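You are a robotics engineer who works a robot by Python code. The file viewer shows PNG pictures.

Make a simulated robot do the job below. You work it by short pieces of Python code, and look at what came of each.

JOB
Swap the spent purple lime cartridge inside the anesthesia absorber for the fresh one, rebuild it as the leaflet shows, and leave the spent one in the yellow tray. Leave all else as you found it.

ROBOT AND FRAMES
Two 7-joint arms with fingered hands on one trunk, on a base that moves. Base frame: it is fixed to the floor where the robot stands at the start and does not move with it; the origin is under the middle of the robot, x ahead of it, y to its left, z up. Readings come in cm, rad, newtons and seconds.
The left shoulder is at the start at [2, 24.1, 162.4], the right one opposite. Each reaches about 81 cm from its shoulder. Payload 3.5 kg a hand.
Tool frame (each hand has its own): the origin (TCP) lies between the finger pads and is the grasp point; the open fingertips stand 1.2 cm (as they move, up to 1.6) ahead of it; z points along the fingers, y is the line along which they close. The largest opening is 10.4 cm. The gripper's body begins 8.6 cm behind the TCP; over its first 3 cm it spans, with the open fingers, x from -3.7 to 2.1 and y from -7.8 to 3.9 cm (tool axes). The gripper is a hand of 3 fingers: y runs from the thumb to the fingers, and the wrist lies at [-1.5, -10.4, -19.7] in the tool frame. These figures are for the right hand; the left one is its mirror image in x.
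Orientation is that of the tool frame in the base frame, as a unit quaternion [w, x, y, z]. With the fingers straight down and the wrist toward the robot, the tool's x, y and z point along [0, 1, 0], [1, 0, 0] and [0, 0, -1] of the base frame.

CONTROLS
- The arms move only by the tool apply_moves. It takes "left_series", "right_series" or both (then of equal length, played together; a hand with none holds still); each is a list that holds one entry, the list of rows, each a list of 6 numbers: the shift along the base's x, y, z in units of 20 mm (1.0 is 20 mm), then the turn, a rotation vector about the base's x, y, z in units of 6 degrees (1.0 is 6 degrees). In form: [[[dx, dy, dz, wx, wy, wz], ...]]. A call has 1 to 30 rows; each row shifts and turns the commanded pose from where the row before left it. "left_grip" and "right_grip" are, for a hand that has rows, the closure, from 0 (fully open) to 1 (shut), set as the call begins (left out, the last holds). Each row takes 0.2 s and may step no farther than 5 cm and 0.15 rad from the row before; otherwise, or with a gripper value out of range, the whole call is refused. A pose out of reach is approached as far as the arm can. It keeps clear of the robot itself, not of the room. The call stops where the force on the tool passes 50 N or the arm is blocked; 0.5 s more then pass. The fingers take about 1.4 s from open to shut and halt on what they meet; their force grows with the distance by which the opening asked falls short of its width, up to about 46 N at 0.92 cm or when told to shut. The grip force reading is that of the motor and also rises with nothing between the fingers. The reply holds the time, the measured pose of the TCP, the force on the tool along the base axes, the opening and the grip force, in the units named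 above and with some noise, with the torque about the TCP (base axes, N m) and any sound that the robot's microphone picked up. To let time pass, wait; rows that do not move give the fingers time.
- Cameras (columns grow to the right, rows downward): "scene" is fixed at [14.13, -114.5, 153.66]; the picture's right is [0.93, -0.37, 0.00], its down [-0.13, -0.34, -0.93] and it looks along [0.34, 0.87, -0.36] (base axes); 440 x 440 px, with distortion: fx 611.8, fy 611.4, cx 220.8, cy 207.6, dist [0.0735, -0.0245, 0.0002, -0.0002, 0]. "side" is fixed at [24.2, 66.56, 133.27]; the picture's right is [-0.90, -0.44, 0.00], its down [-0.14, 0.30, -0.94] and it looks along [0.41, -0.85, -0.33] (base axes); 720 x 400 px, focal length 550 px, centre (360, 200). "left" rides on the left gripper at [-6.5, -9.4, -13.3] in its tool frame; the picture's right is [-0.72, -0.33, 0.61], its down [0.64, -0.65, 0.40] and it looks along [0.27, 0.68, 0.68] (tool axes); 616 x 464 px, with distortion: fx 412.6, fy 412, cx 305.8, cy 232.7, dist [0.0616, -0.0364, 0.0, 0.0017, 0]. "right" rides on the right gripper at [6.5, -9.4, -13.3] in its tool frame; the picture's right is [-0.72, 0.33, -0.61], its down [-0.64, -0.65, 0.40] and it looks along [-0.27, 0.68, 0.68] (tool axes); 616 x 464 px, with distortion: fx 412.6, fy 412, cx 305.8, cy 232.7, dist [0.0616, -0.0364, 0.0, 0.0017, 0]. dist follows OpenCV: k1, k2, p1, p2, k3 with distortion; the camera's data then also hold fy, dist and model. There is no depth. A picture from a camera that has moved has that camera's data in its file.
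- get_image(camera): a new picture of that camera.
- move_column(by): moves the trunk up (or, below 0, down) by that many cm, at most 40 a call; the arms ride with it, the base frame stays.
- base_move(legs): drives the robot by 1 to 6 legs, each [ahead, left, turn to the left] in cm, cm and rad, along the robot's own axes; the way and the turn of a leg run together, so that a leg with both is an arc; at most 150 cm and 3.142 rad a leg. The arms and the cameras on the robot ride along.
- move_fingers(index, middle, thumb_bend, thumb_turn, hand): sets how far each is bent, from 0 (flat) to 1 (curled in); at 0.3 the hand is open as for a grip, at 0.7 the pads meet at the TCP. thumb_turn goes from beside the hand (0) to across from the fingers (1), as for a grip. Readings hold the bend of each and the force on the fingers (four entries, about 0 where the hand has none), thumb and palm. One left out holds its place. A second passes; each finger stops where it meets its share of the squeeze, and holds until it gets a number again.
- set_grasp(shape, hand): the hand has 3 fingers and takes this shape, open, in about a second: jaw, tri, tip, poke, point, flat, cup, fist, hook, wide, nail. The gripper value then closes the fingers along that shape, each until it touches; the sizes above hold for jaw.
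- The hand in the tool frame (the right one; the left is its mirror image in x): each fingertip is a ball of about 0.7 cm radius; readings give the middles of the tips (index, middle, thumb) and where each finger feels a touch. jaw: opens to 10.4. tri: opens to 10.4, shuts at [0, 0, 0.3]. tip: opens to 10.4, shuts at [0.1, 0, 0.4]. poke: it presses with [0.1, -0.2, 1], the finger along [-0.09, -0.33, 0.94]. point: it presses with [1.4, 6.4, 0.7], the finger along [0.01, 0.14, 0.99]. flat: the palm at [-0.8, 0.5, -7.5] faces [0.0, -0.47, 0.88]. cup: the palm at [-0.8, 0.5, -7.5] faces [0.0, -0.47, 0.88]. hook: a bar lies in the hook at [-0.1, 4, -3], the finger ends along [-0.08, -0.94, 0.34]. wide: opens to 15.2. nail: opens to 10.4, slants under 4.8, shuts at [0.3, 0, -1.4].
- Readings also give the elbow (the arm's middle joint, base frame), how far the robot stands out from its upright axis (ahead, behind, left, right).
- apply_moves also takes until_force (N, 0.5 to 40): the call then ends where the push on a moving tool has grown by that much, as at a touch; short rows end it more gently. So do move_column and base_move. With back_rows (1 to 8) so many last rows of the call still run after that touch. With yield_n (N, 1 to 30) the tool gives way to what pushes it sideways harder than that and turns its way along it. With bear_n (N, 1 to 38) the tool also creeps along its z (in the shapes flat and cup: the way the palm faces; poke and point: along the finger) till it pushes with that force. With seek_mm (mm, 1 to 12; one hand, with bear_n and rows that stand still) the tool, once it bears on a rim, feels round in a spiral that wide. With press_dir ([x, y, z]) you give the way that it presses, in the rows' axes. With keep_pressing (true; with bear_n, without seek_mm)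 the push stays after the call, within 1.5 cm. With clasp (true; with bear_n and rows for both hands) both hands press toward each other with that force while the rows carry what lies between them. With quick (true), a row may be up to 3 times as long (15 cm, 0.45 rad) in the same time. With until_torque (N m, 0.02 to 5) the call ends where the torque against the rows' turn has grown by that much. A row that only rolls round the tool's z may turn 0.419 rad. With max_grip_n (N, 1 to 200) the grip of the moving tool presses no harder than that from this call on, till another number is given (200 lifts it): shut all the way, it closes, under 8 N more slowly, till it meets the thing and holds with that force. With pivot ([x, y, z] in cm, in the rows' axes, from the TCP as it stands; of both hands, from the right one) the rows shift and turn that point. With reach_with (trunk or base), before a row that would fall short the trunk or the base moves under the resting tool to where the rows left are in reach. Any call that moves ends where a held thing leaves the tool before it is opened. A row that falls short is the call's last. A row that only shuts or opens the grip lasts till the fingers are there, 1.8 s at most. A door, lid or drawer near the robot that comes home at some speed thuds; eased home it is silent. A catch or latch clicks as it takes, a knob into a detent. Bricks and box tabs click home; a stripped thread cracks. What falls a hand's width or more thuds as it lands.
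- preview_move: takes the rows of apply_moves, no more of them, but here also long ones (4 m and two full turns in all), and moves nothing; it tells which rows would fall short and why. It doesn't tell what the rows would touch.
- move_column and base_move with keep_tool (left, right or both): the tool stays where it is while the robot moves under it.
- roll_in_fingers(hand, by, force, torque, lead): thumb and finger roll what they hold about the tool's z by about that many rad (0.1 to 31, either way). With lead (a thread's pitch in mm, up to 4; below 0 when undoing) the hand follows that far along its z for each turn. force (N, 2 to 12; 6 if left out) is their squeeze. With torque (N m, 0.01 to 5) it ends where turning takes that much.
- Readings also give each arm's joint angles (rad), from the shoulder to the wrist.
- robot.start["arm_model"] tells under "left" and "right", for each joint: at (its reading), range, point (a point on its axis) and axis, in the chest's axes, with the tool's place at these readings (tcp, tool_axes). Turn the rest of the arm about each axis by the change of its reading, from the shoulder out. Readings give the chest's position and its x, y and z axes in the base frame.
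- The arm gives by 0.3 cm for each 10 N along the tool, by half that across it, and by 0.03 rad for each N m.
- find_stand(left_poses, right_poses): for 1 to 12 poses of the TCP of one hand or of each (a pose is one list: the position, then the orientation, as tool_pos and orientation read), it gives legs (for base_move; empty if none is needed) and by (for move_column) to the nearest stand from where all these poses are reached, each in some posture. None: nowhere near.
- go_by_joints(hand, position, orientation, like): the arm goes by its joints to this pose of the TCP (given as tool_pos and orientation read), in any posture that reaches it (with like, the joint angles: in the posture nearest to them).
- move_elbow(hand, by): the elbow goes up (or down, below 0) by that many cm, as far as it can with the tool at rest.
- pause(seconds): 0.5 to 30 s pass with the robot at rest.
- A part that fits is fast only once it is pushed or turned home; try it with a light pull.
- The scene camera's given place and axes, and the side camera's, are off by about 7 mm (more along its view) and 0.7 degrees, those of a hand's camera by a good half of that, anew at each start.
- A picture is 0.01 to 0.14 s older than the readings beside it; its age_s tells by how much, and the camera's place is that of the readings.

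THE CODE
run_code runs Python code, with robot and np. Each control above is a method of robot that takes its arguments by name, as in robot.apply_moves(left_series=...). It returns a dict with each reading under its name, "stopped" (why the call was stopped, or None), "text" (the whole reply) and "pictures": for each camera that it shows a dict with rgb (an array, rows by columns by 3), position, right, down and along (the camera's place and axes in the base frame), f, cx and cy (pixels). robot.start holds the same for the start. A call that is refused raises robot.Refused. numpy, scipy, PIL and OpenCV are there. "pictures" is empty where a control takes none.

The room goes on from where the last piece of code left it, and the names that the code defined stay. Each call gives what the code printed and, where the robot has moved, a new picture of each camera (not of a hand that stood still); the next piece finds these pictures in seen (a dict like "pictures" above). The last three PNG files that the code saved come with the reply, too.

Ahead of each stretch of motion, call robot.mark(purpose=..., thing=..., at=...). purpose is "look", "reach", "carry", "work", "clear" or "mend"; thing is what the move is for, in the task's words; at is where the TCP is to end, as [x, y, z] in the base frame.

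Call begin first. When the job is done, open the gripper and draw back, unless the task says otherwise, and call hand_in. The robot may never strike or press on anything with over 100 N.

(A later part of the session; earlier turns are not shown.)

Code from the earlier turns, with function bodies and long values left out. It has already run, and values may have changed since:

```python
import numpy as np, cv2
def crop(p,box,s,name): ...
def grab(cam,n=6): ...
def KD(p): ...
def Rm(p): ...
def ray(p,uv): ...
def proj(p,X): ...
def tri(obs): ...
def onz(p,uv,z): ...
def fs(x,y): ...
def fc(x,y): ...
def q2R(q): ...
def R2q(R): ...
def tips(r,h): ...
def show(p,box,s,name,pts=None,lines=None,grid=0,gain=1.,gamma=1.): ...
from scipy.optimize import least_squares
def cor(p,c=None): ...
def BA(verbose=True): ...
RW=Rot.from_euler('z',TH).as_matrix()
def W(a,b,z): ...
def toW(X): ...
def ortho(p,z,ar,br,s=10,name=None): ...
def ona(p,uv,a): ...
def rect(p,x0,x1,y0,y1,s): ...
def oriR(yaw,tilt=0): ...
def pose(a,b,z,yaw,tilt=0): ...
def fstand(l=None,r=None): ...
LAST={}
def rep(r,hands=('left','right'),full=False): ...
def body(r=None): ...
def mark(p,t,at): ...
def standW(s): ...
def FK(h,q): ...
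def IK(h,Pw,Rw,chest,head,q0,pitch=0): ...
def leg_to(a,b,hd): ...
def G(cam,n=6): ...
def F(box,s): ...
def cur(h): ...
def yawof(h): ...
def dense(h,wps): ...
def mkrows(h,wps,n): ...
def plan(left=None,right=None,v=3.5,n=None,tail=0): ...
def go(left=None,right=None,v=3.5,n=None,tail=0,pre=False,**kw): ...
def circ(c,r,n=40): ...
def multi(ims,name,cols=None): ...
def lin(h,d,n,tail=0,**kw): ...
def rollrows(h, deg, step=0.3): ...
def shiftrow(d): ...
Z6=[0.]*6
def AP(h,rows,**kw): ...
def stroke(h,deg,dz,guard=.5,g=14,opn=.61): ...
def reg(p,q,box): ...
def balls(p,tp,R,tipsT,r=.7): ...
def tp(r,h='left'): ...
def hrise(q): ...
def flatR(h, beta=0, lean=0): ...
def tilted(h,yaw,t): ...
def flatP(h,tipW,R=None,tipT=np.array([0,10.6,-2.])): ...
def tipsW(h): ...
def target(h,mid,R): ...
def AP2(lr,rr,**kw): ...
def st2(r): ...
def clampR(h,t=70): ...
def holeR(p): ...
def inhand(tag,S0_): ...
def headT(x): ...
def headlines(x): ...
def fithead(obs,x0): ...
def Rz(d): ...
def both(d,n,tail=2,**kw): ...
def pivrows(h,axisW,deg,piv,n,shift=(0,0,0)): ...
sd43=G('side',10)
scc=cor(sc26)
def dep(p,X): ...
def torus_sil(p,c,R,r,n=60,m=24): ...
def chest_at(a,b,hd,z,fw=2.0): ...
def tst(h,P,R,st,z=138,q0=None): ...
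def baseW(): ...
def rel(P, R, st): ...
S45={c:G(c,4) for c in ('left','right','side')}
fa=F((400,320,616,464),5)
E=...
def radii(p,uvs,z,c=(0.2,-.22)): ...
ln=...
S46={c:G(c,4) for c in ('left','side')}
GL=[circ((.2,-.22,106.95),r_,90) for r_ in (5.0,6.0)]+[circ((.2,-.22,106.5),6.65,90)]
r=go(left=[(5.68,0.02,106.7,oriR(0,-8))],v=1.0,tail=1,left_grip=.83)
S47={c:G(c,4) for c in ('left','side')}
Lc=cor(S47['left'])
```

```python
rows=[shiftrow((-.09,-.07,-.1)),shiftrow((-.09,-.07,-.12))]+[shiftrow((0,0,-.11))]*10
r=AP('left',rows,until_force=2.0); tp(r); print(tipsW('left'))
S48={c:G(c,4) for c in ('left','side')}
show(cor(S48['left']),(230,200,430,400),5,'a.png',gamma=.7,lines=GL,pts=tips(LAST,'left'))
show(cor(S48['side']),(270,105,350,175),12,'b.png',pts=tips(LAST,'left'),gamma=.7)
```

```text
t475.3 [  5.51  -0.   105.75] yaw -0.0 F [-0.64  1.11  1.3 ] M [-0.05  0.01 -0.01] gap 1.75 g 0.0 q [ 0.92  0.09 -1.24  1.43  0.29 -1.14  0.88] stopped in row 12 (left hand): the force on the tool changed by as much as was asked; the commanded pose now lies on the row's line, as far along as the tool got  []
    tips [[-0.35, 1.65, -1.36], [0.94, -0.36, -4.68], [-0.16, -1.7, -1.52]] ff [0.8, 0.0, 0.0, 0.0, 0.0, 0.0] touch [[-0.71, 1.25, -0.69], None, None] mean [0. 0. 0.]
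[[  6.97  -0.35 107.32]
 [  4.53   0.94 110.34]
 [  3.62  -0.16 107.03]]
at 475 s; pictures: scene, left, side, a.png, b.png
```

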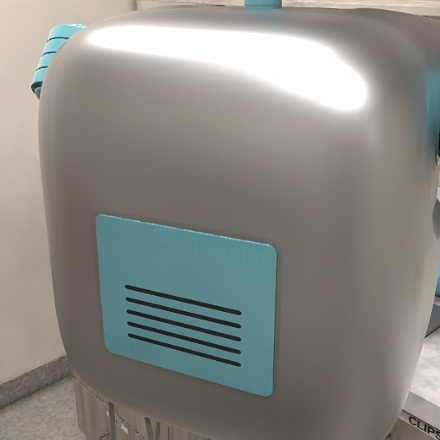

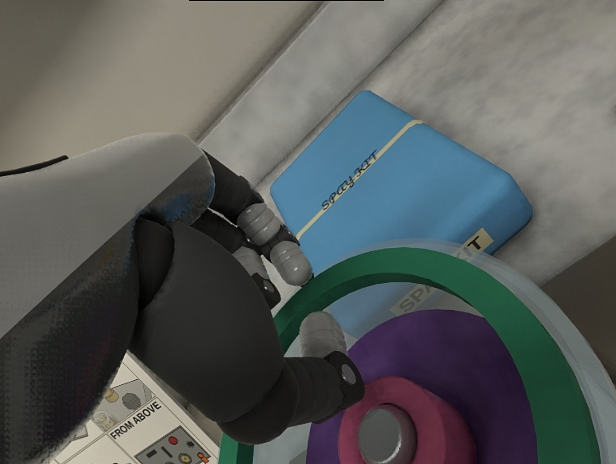

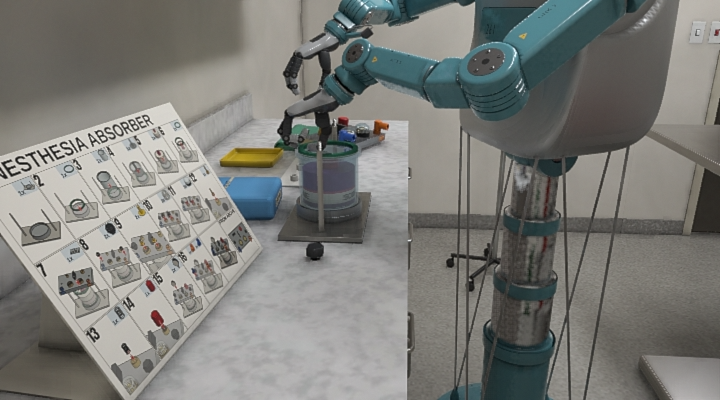

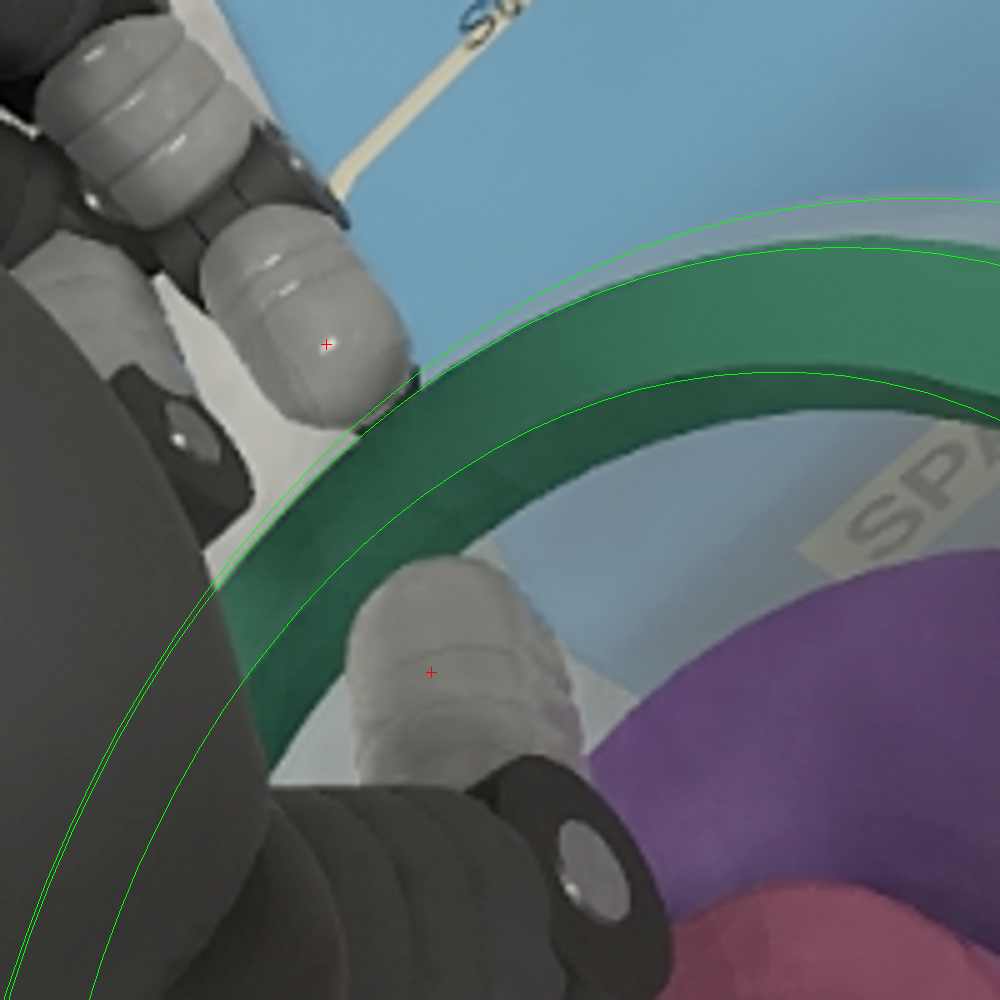

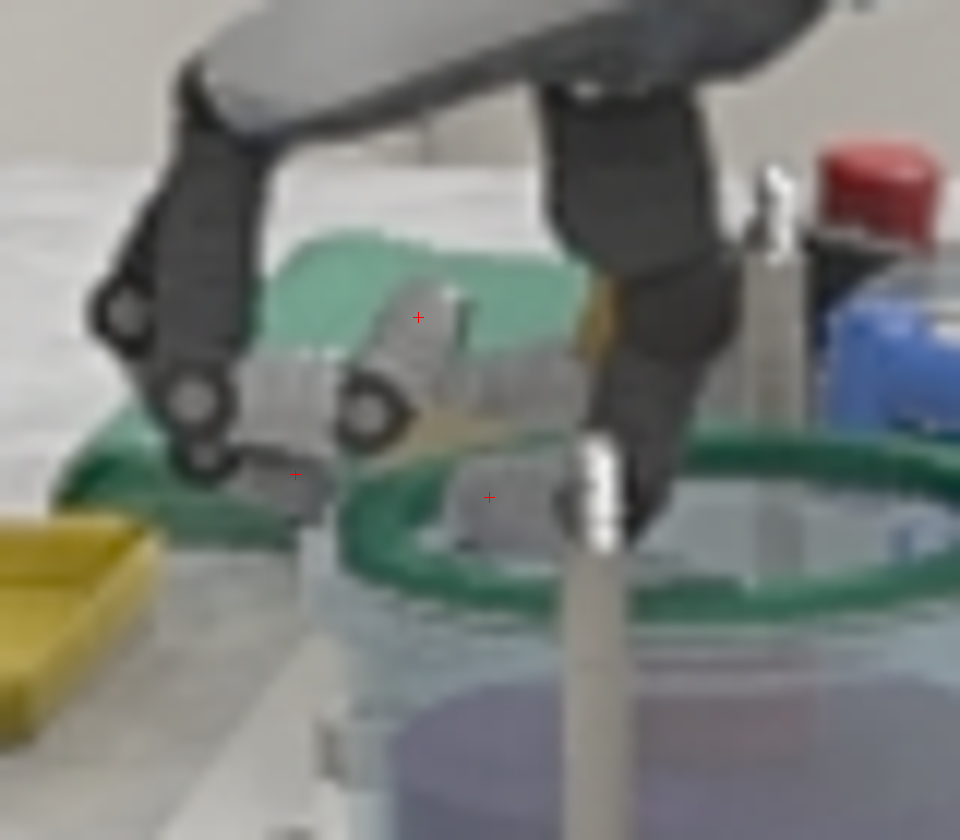

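```python
mark('reach','upper gasket',W(5.75,0.0,105.75))
r=AP('left',[Z6,shiftrow((.12,0,0)),shiftrow((.12,0,0))]+[Z6]*4,grip=1.,max_grip_n=12,bear_n=2.5,press_dir=[0,0,-1]); tp(r); print(tipsW('left'))
def touchW(h,r=None):
    r=LAST if r is None else r; T=r.get(h+'_touch'); R=q2R(r[h+'_orientation'])
    return [None if t is None else toW(np.array(r[h+'_tool_pos'])+R@np.array(t)) for t in T] if T else None
print(touchW('left',r))
S49={c:G(c,4) for c in ('left','side')}
show(cor(S49['left']),(230,200,430,400),5,'a.png',gamma=.7,lines=GL,pts=tips(LAST,'left'))
show(cor(S49['side']),(270,105,370,175),10,'b.png',pts=tips(LAST,'left'),gamma=.7)
```

```text
t478.5 [  5.58  -0.04 105.86] yaw -0.0 F [-0.94  0.9   2.8 ] M [-0.01  0.04 -0.01] gap 0.69 g 12.2 q [ 0.92  0.09 -1.24  1.42  0.29 -1.13  0.88]   []
    tips [[-0.34, 1.01, -1.34], [0.86, -0.2, -5.91], [-0.29, -0.9, -1.66]] ff [8.2, 0.1, 0.0, 0.0, 9.3, 0.1] touch [[0.09, 0.64, -0.89], None, [0.07, -0.41, -0.79]] mean [-1.07  0.19  3.  ]
[[  6.4   -0.38 107.32]
 [  4.6    0.82 111.69]
 [  4.47  -0.33 107.39]]
[array([  6.1 ,   0.05, 106.83]), None, array([  5.07,   0.03, 106.59])]
at 479 s; pictures: scene, left, side, a.png, b.png
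```

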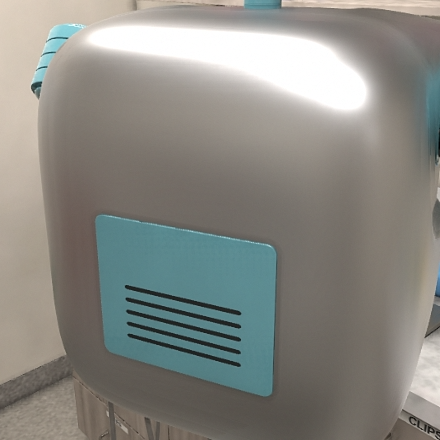

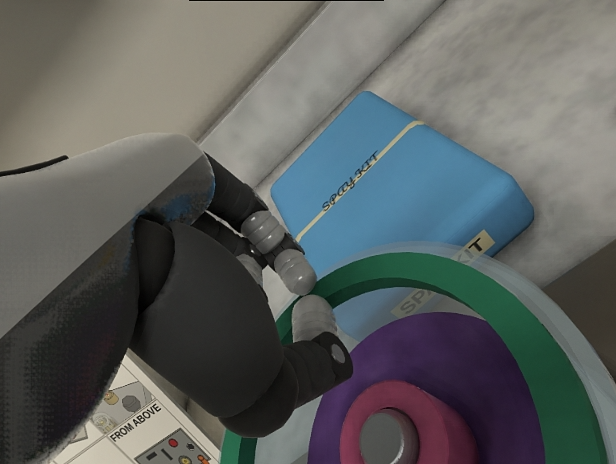

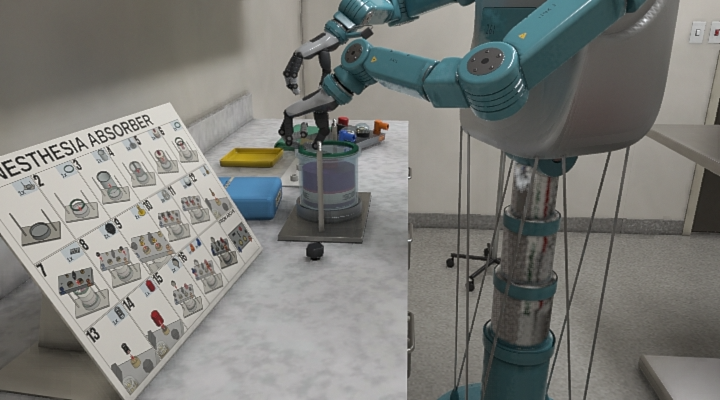

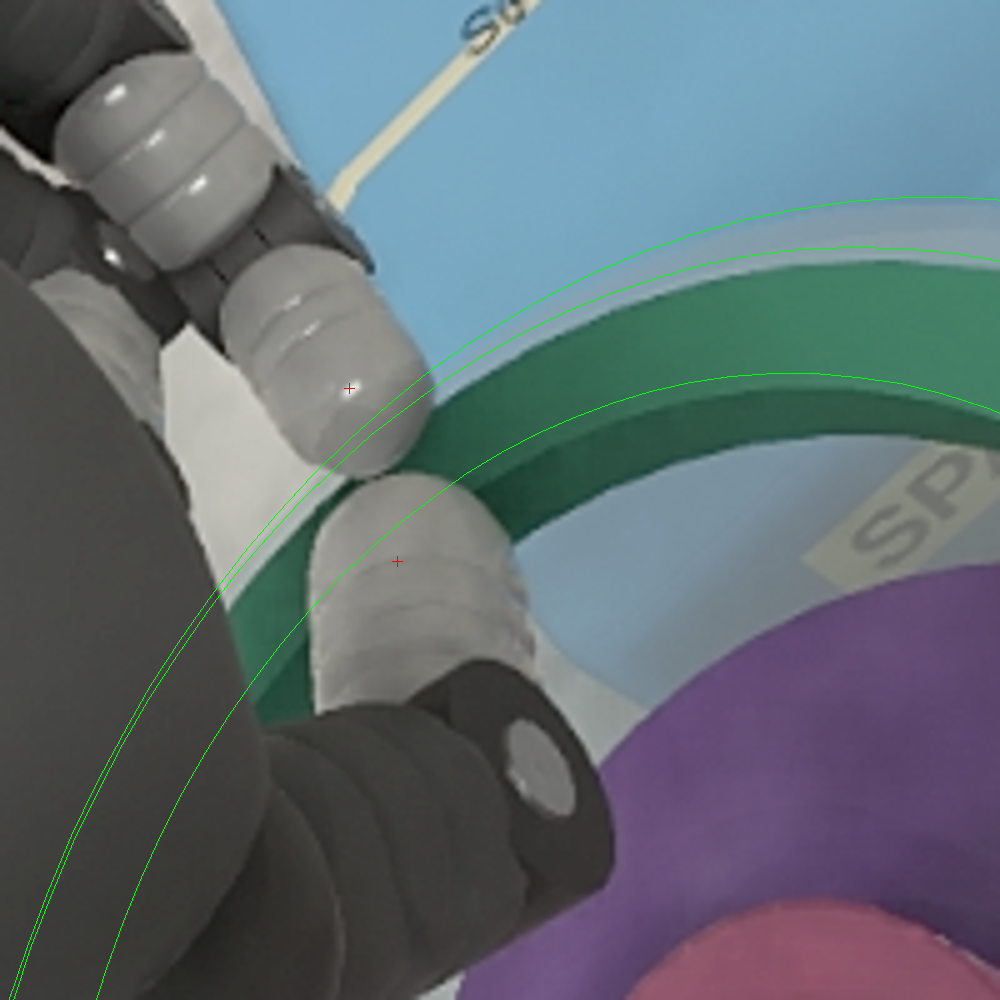

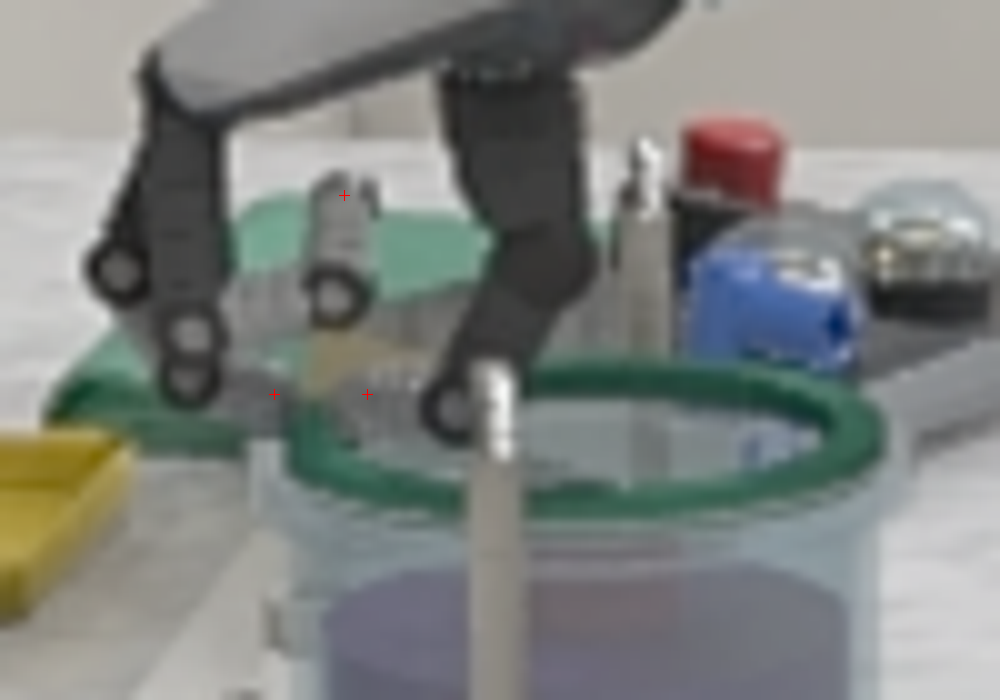

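```python
PG=cur('left')
mark('carry','upper gasket',W(5.6,0,107.9))
r=AP('left',[shiftrow((0,0,z_)) for z_ in (.15,.2,.25,.3,.35,.4,.35)]+[Z6]*2); tp(r); print(tipsW('left'),touchW('left',r))
S50={c:G(c,4) for c in ('left','side')}
show(cor(S50['left']),(200,180,616,464),2.5,'a.png',gamma=.7,lines=GL,pts=tips(LAST,'left'))
show(cor(S50['side']),(270,105,370,175),10,'b.png',pts=tips(LAST,'left'),gamma=.7)
```

```text
t480.4 [  5.67  -0.06 107.63] yaw -0.0 F [-0.04  0.45 -0.6 ] M [-0.03 -0.03  0.  ] gap 0.49 g 11.8 q [ 0.94  0.09 -1.22  1.45  0.31 -1.18  0.87]   []
    tips [[-0.34, 1.01, -1.34], [0.86, -0.2, -5.91], [-0.38, -0.89, -1.56]] ff [8.0, 0.0, 0.0, 0.1, 7.8, 0.1] touch [[0.1, 0.47, -0.87], None, [0.04, -0.43, -0.89]] mean [-0.11 -0.02  0.03]
[[  6.49  -0.4  109.09]
 [  4.68   0.8  113.46]
 [  4.58  -0.44 109.06]] [array([  6.02,   0.04, 108.56]), None, array([  5.13,  -0.02, 108.45])]
at 480 s; pictures: scene, left, side, a.png, b.png
```

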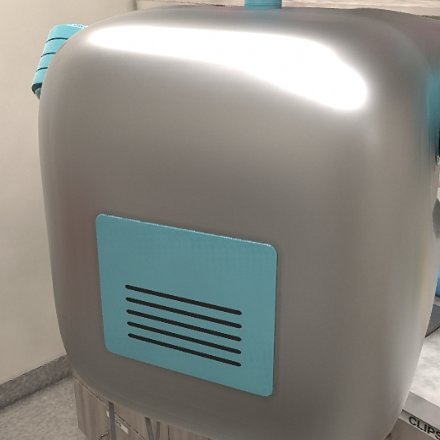

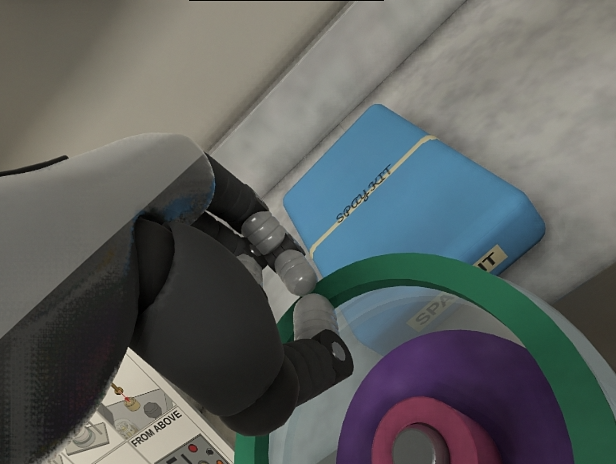

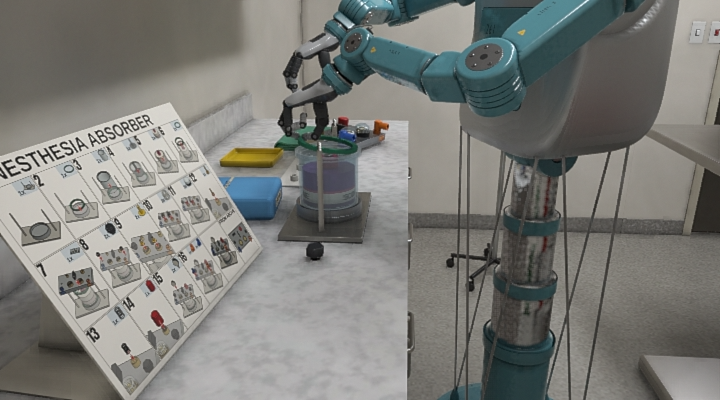

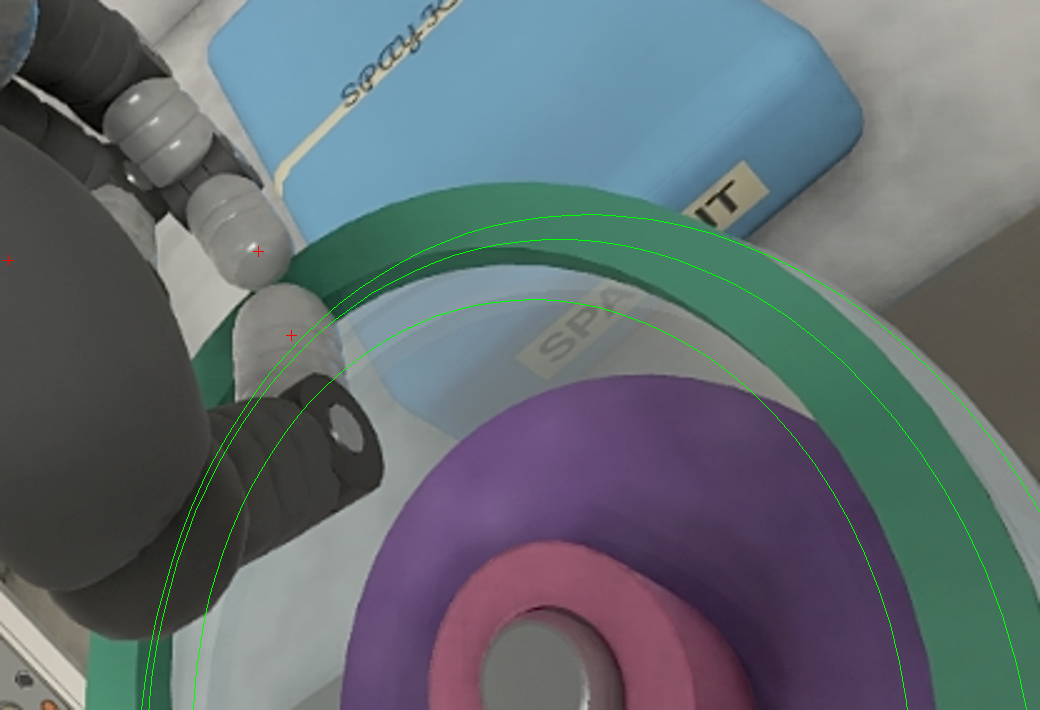

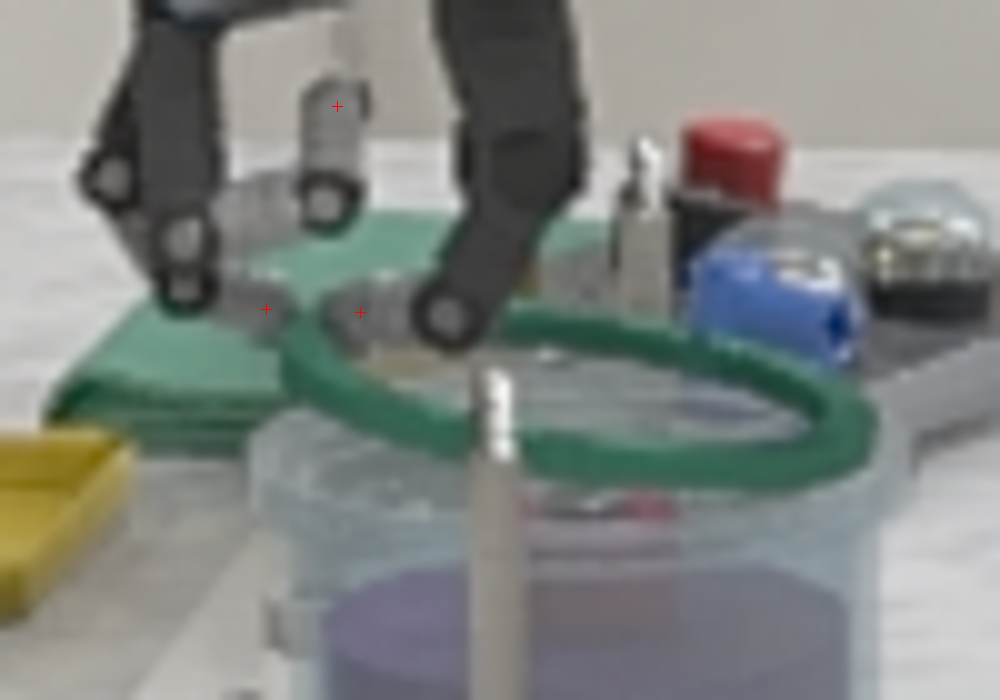

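```python
r=AP('left',pivrows('left',(0,1,0),12,np.array([5.57,0,108.5]),6,shift=(0,0,.4))+[Z6]*2); tp(r); print(tipsW('left'),touchW('left',r))
S51={c:G(c,4) for c in ('left','side')}
show(cor(S51['left']),(200,180,616,464),2.5,'a.png',gamma=.7,lines=GL,pts=tips(LAST,'left'))
show(cor(S51['side']),(270,105,370,175),10,'b.png',pts=tips(LAST,'left'),gamma=.7)
```

```text
t482.1 [  5.53  -0.12 108.07] yaw 0.1 F [ 0.52 -0.31  0.  ] M [ 0.06 -0.01  0.01] gap 0.37 g 12.0 q [ 1.03  0.01 -1.16  1.28  0.54 -1.3   0.73]   []
    tips [[-0.34, 1.01, -1.34], [0.86, -0.2, -5.91], [-0.38, -0.89, -1.56]] ff [9.0, 0.0, 0.0, 0.0, 9.0, 0.0] touch [[0.11, 0.58, -0.84], None, [0.06, -0.34, -0.79]] mean [-0.3  -0.   -0.76]
[[  6.64  -0.45 109.33]
 [  5.76   0.76 113.98]
 [  4.76  -0.49 109.69]] [array([  6.17,  -0.  , 108.87]), None, array([  5.25,  -0.06, 108.88])]
at 482 s; pictures: scene, left, side, a.png, b.png
```

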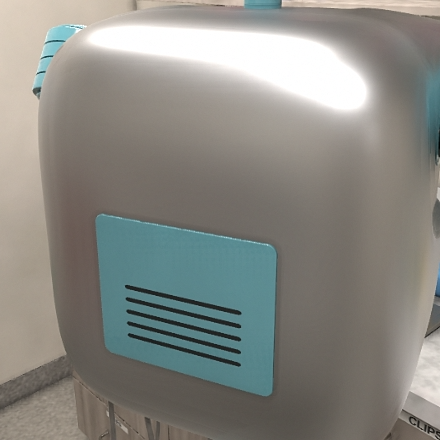

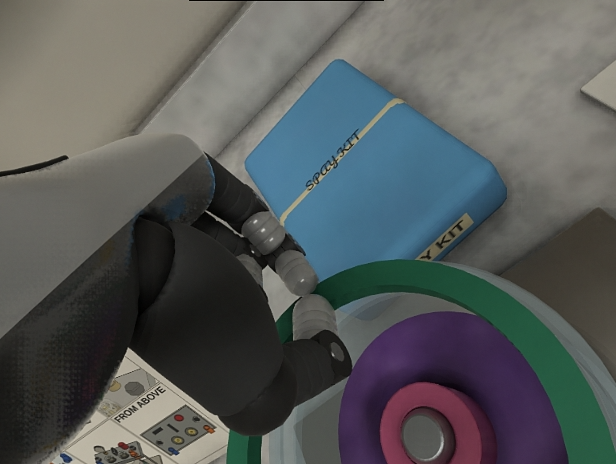

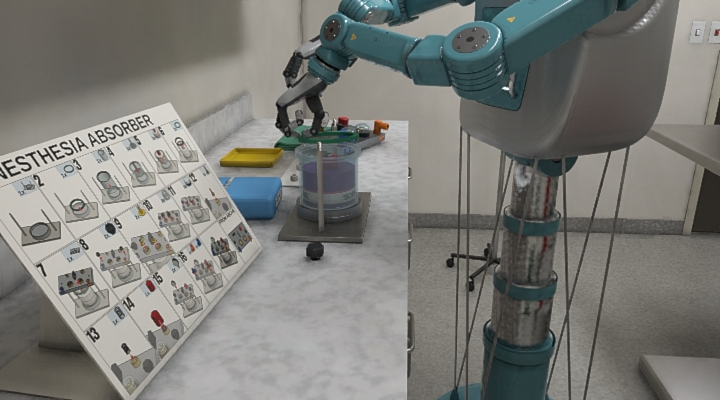

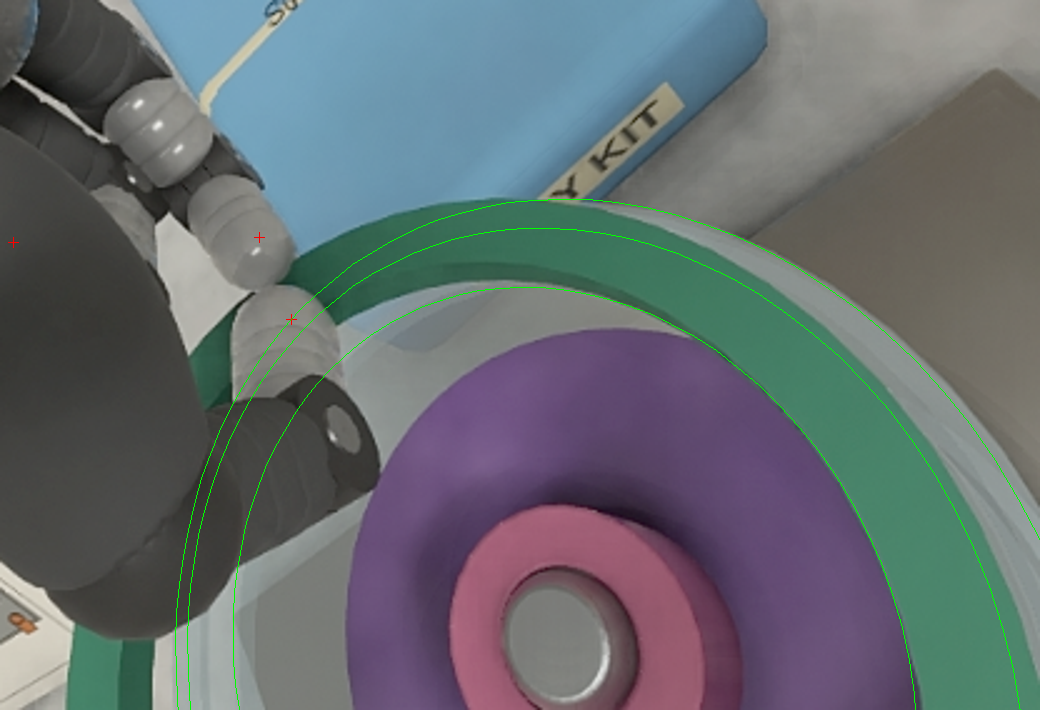

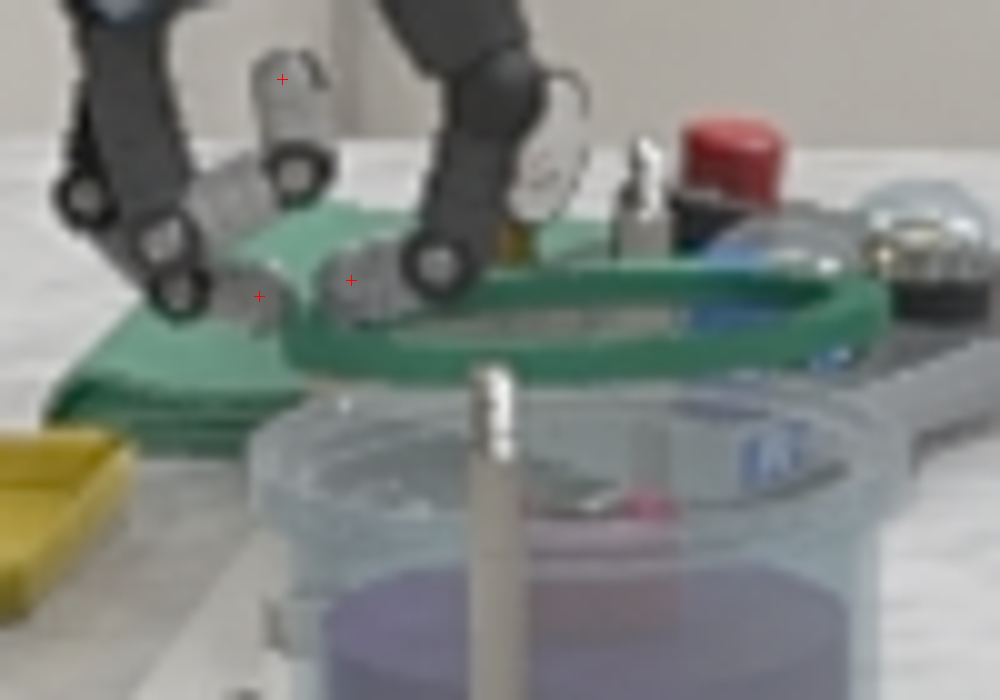

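```python
def masks(p):
    hsv=cv2.cvtColor(p['rgb'],cv2.COLOR_RGB2HSV).astype(int); H,S_,V=hsv[...,0],hsv[...,1],hsv[...,2]
    return dict(pink=((H>155)|(H<3))&(S_>70)&(V>40), purple=(H>125)&(H<=152)&(S_>60), green=(H>60)&(H<90)&(S_>80))
ims=[]
for S_ in (S45,S46,S48,S51):
    p=cor(S_['left']); 
    ln=[circ((.2,-.22,105.1),1.875,60),circ((.2,-.22,105.1),.95,60),circ((.2,-.22,102.7),1.875,60),circ((.2,-.22,102.7),5.35,90),circ((.2,-.22,106.2),5.55,90)]
    ims.append(show(p,(316,274,616,464),2.6,None,lines=ln,gamma=.7))
multi(ims,'a.png',2)
show(cor(S51['left']),(330,360,530,464),6,'b.png',gamma=.7,grid=10)
show(cor(S48['left']),(310,360,510,464),6,'c.png',gamma=.7,grid=10)
```

```text
at 482 s; pictures: a.png, b.png, c.png
```

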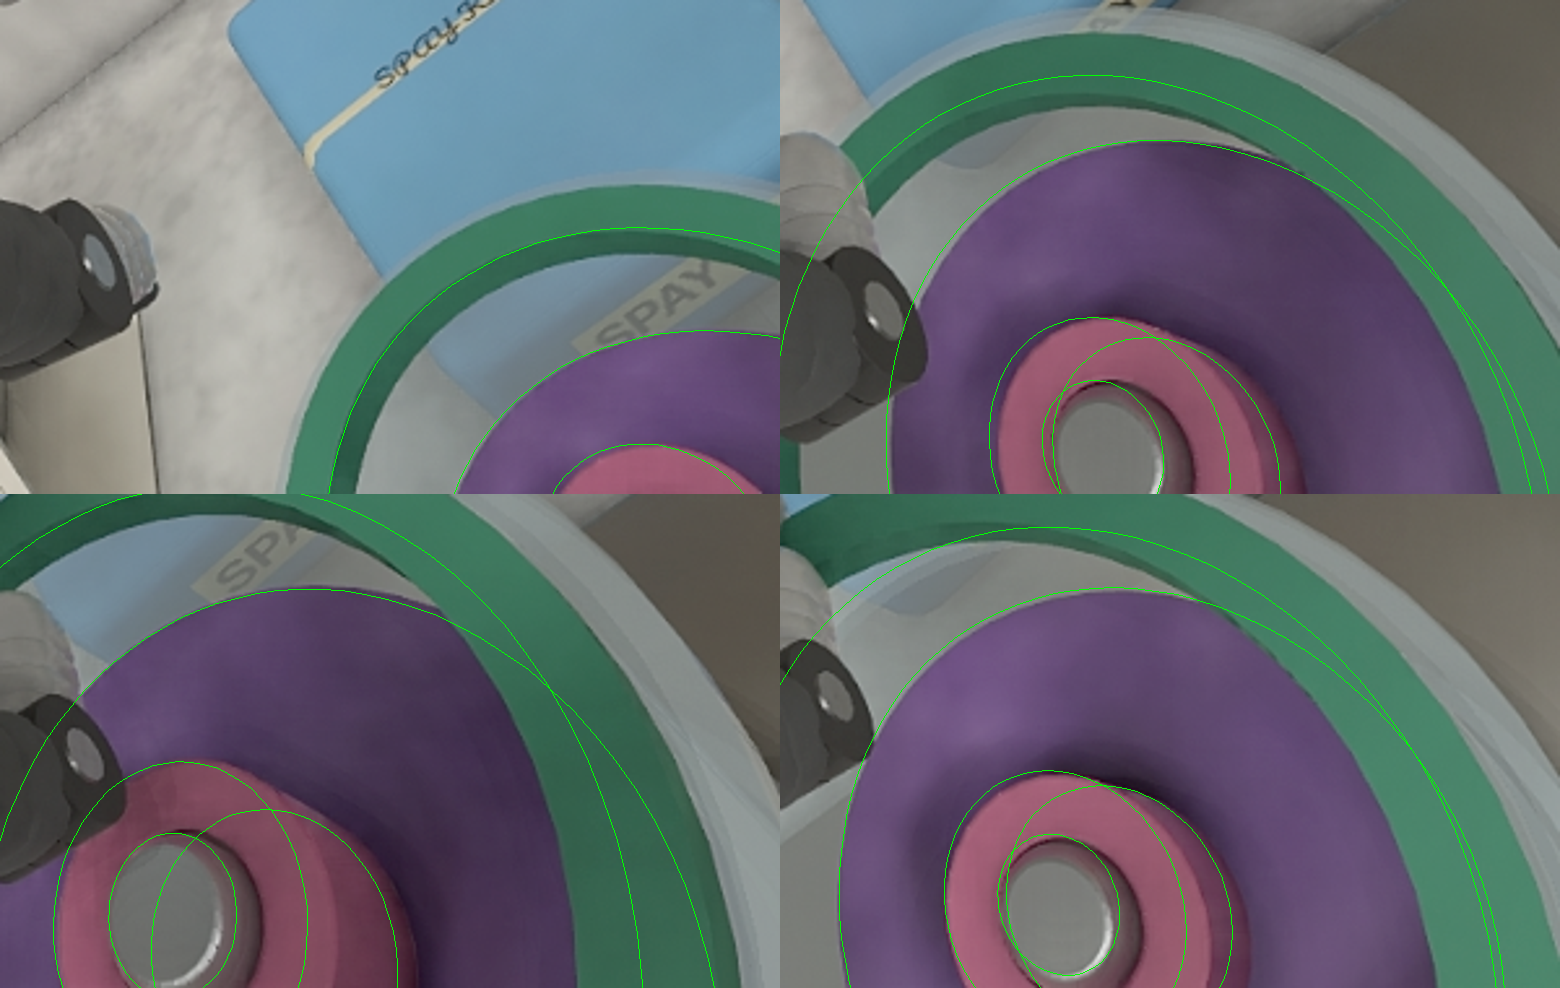

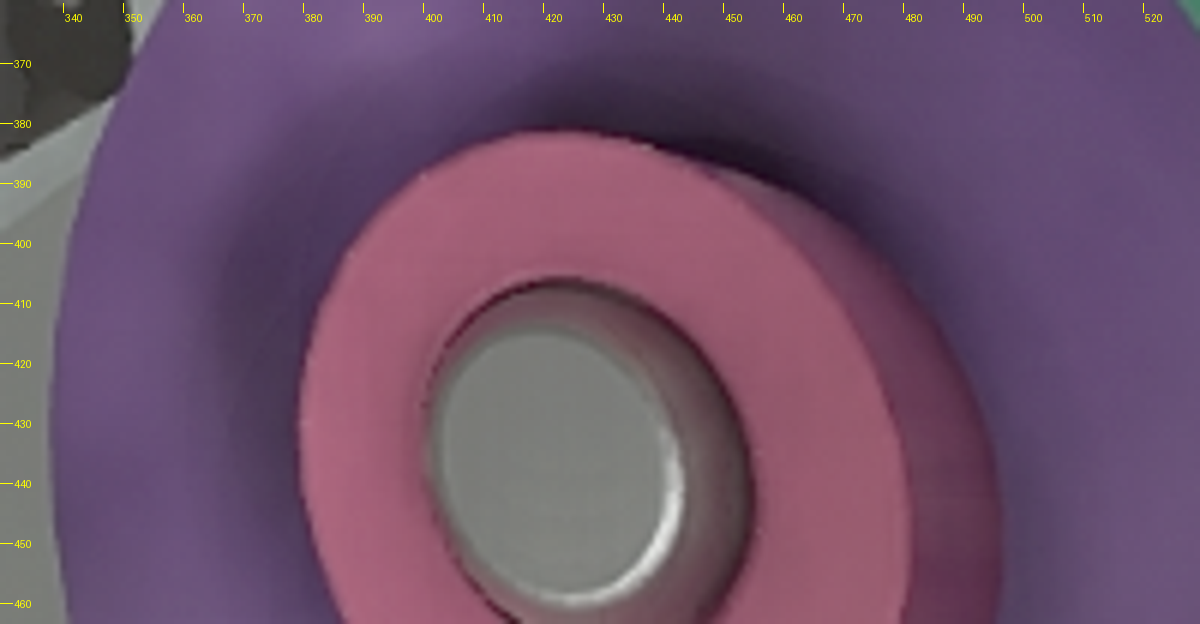

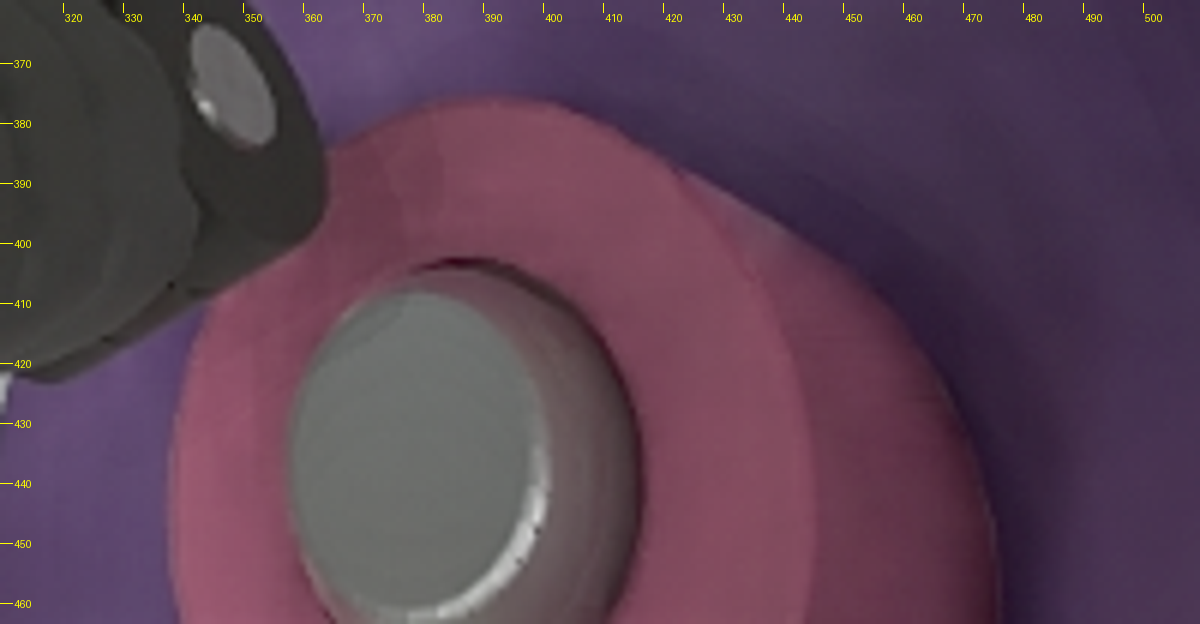

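```python
f51=F((330,360,530,464),6); f48=F((310,360,510,464),6)
P51,P48,P45,P46=[cor(S_['left']) for S_ in (S51,S48,S45,S46)]
def fitcirc(obs,x0,fix=None,pr=''):
    # obs: list of (camera, uv); x=(a,b,z,r)
    x0=np.array(x0,float); free=[i for i in range(4) if not fix or i not in fix]
    def f(y):
        x=x0.copy(); x[free]=y
        return np.array([np.hypot(*(toW(onz(p,uv,x[2]))[:2]-x[:2]))-x[3] for p,uv in obs])
    s=least_squares(f,x0[free]); x=x0.copy(); x[free]=s.x
    print(pr,np.round(x,3),'rms %.3f'%np.sqrt(np.mean(s.fun**2))); return x
kt=[(P51,f51(*u)) for u in [(342,618),(299,430),(330,285),(420,176),(560,129),(700,170),(820,270),(885,390),(910,520),(900,618)]]+[(P48,f48(*u)) for u in [(182,618),(167,480),(200,330),(400,115),(490,96),(600,122),(700,195),(785,350),(815,520),(805,618)]]+[(P45,fa(*u)) for u in E['knob']]
fitcirc(kt,(.2,-.22,105.1,1.9),pr='knob top')
bo=[(P51,f51(*u)) for u in [(423,430),(450,335),(560,277),(660,305),(730,390),(755,500),(720,612),(515,618)]]+[(P48,f48(*u)) for u in [(410,272),(465,257),(550,285),(620,370),(645,470),(615,612)]]
fitcirc(bo,(.2,-.22,105.1,1.0),pr='bore')
st_=[(P51,f51(*u)) for u in [(432,440),(465,360),(540,328),(620,355),(672,425),(683,490),(650,575),(575,606),(490,575)]]+[(P48,f48(*u)) for u in [(288,470),(320,350),(415,288),(495,325),(540,410),(548,490),(505,585),(420,620),(325,580)]]
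fitcirc(st_,(.2,-.22,105.5,.8),pr='stem top')
kb=[(P51,f51(*u)) for u in [(850,220),(930,305),(985,420),(1002,540),(1000,600)]]+[(P48,f48(*u)) for u in [(880,290),(945,380),(985,490),(1000,600)]]
fitcirc(kb,(.15,-.4,102.7,1.95),fix=(0,1,3),pr='knob foot')
print(toW(P51['position']),toW(P48['position']))
sdn=cor(S51['side']); show(sdn,(295,135,360,215),14,'a.png',gamma=.8,lines=[circ((.2,-.3,105.1),1.95),circ((.2,-.3,102.7),1.95),circ((.2,-.3,102.7),5.35),circ((.2,-.3,95.4),5.35)])
```

```text
knob top [ -0.02  -0.31 105.09   2.02] rms 0.033
bore [ -0.04  -0.33 105.17   1.11] rms 0.028
stem top [ -0.06  -0.35 105.66   0.8 ] rms 0.044
knob foot [  0.15  -0.4  102.75   1.95] rms 0.062
[ -3.27  -6.3  122.61] [ -5.93  -6.47 118.08]
at 482 s; pictures: a.png
```

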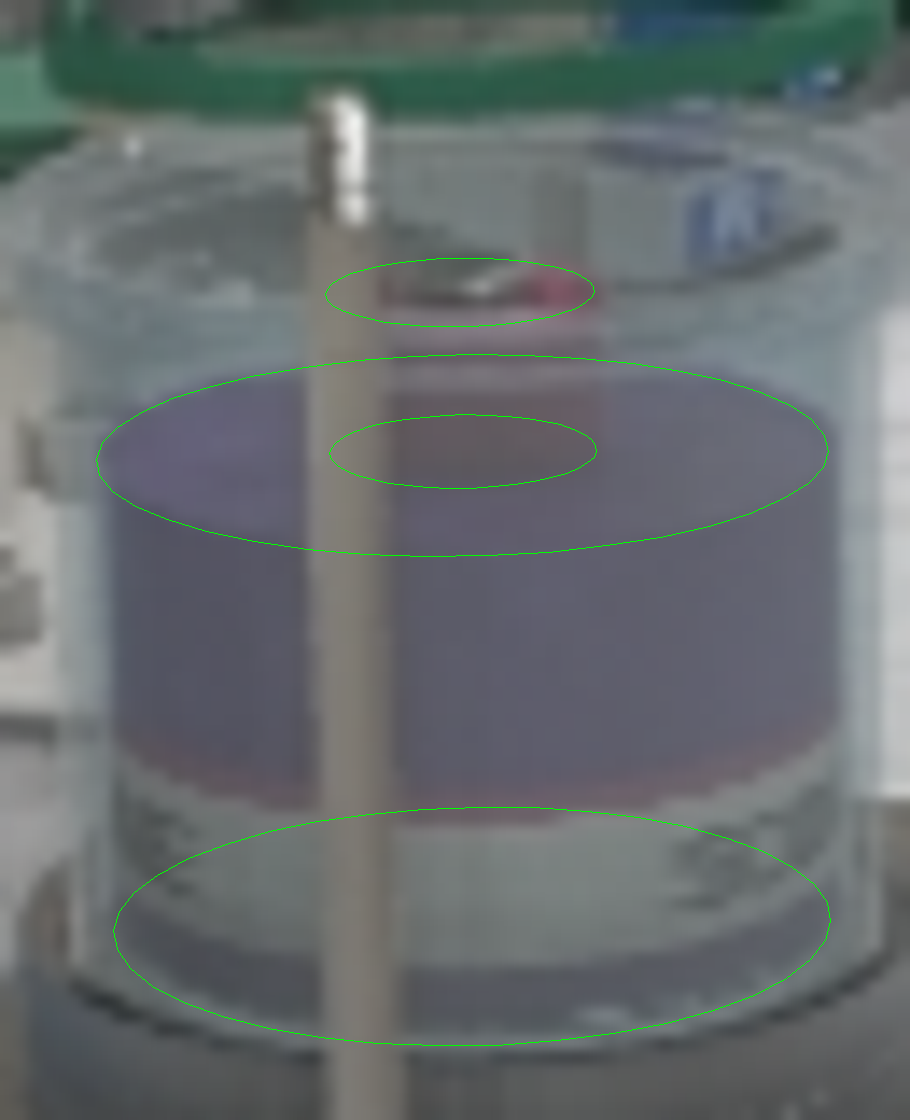

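```python
p=cor(S45['side']); Lp=S45['left']
# tool pose of the left hand at S45 from its (uncorrected) camera data
Pt=W(2.94,2.15,117.88); Rt=oriR(0.5,-25.2)
fc=F((270,20,380,120),9)
def ontool(uv,x):
    o,d=ray(p,uv); ot=(o-Pt)@Rt; dt=d@Rt; return (ot+dt*(x-ot[0])/dt[0])[1:]
for nm,uv,x in (('mid tip',(227,636),1.1),('mid DIP',(183,567),1.7),('mid PIP',(190,420),1.8),('DIP back',(150,590),1.1),('PIP back',(152,420),1.1),('mid back',(153,500),1.1),('prox back',(225,295),1.1),('tip bottom',(228,677),1.1),
   ('thumb tip',(477,740),0),('IP',(548,668),.8),('IP back',(597,690),0),('prox back',(650,590),0),('MCP back',(692,540),0),('meta back',(718,400),0),('nail',(492,780),0)):
    print(nm,np.round(ontool(fc(*uv),x),2))
print(LAST['right_fingertips'],LAST['right_finger_gap'])
show(p,(275,45,355,115),13,'a.png',gamma=.7)
```

```text
mid tip [2.83 0.44]
mid DIP [ 4.15 -0.6 ]
mid PIP [ 5.17 -3.45]
DIP back [4.68 0.27]
PIP back [ 5.98 -2.98]
mid back [ 5.34 -1.48]
prox back [ 5.58 -5.97]
tip bottom [2.47 1.22]
thumb tip [-2.78  0.35]
IP [-3.57 -1.86]
IP back [-4.67 -1.74]
prox back [-4.81 -4.15]
MCP back [-5.18 -5.48]
meta back [-4.47 -8.32]
nail [-3.42  1.  ]
[[0.66, 2.81, 0.37], [-1.1, 2.78, 0.47], [0.03, -2.86, 0.27]] 4.18
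at 482 s; pictures: a.png
```

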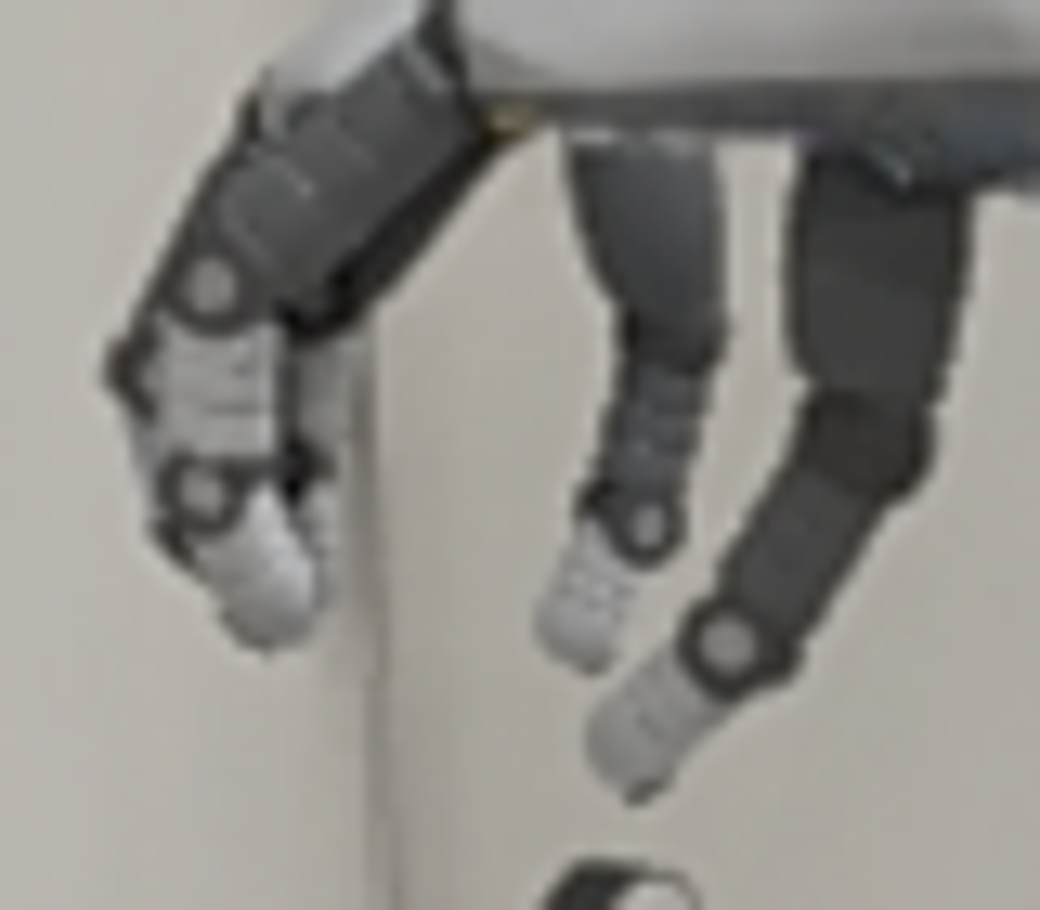

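```python
KC=np.array([0.02,-0.31])
def tcp_for(c,R,off=(-.15,.1)):
    # TCP place that puts the knob's axis at tool (x,y)=off
    d=(R@np.array([off[0],off[1],0]))@RW; return np.array([c[0]-d[0],c[1]-d[1]])
RK=oriR(30,-3); tk=tcp_for(KC,RK); print(tk)
wl=[(5.5,1.0,112.6,oriR(0,4)),(4.5,10,114,oriR(3,4)),(3,20,112.5,oriR(8,4)),(1,34,100,oriR(15,4))]
wr=[(3.5,-10,115,oriR(28,-5)),(tk[0],tk[1],109.5,RK)]
go(wl,wr,v=2.6,pre=True)
mark('carry','upper gasket',W(1,34,100))
r=go(wl,wr,v=2.6,tail=1,right_grip=.555); tp(r,'left'); tp(r,'right')
S52={c:G(c,4) for c in ('left','right','side')}
KL=[circ((*KC,105.1),2.0,60),circ((*KC,105.65),.8,60),circ((*KC,102.7),5.35,90),circ((*KC,106.2),5.55,90),circ((*KC,106.58),6.7,90)]
show(cor(S52['right']),(0,200,400,464),3,'a.png',gamma=.7,lines=KL,pts=tips(LAST,'right'))
multi([show(S51['left'],(200,200,616,464),2,None,gamma=.7),show(S52['left'],(200,200,616,464),2,None,gamma=.7)],'b.png',1)
```

```text
[-0.14 -0.23]
every row is in reach
left fingertips at the last pose, as now bent (base frame): [[67.0, 4.9, 101.3], [65.6, 5.4, 105.9], [65.5, 3.8, 101.6]]
right fingertips at the last pose, as now bent (base frame): [[78.6, -25.3, 109.3], [80.0, -26.4, 109.3], [75.5, -30.1, 109.1]]
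t 486.5 stopped: None
  left W [ 0.88 34.02 99.99] yaw 14.8 z [-0.07 -0.02 -1.  ] F [-0.06  0.13  0.1 ] M [ 0.04 -0.04 -0.01] gap 0.37 grip 11.9 ff [8.9, 0.0, 0.0, 0.0, 8.9, 0.0] q [0.895, 0.52, -0.935, 1.07, 0.773, -0.927, 0.314] elb [-35.96  30.66 124.62]
  right W [ -0.16  -0.26 109.57] yaw 30.3 z [ 0.04  0.02 -1.  ] F [ 0.58 -0.44 -0.3 ] M [-0.    0.04 -0.02] gap 4.56 grip 0.0 ff [0.0, 0.0, 0.1, 0.0, 0.1, 0.0] q [0.934, 0.431, -1.229, 1.927, 0.379, -1.51, 1.138] elb [ -7.38 -34.72 124.12]
  KEYS {'left_touch': [[0.01, 0.51, -0.8], None, [0.03, -0.35, -0.79]], "left joints allow a turn about the tool's z of": [0.698, -1.222], "right joints allow a turn about the tool's z of": [2.094, -3.665]}
    tips [[-0.34, 1.01, -1.34], [0.86, -0.2, -5.91], [-0.18, -0.79, -1.48]] ff [8.9, 0.0, 0.0, 0.0, 8.9, 0.0] touch [[0.01, 0.51, -0.8], None, [0.03, -0.35, -0.79]] mean [0. 0. 0.]
    tips [[0.6, 3.05, 0.37], [-1.05, 3.11, 0.44], [-0.11, -3.19, 0.32]] ff [0.0, 0.0, 0.1, 0.0, 0.1, 0.0] touch None mean [0. 0. 0.]
at 487 s; pictures: scene, right, left, side, a.png, b.png
```

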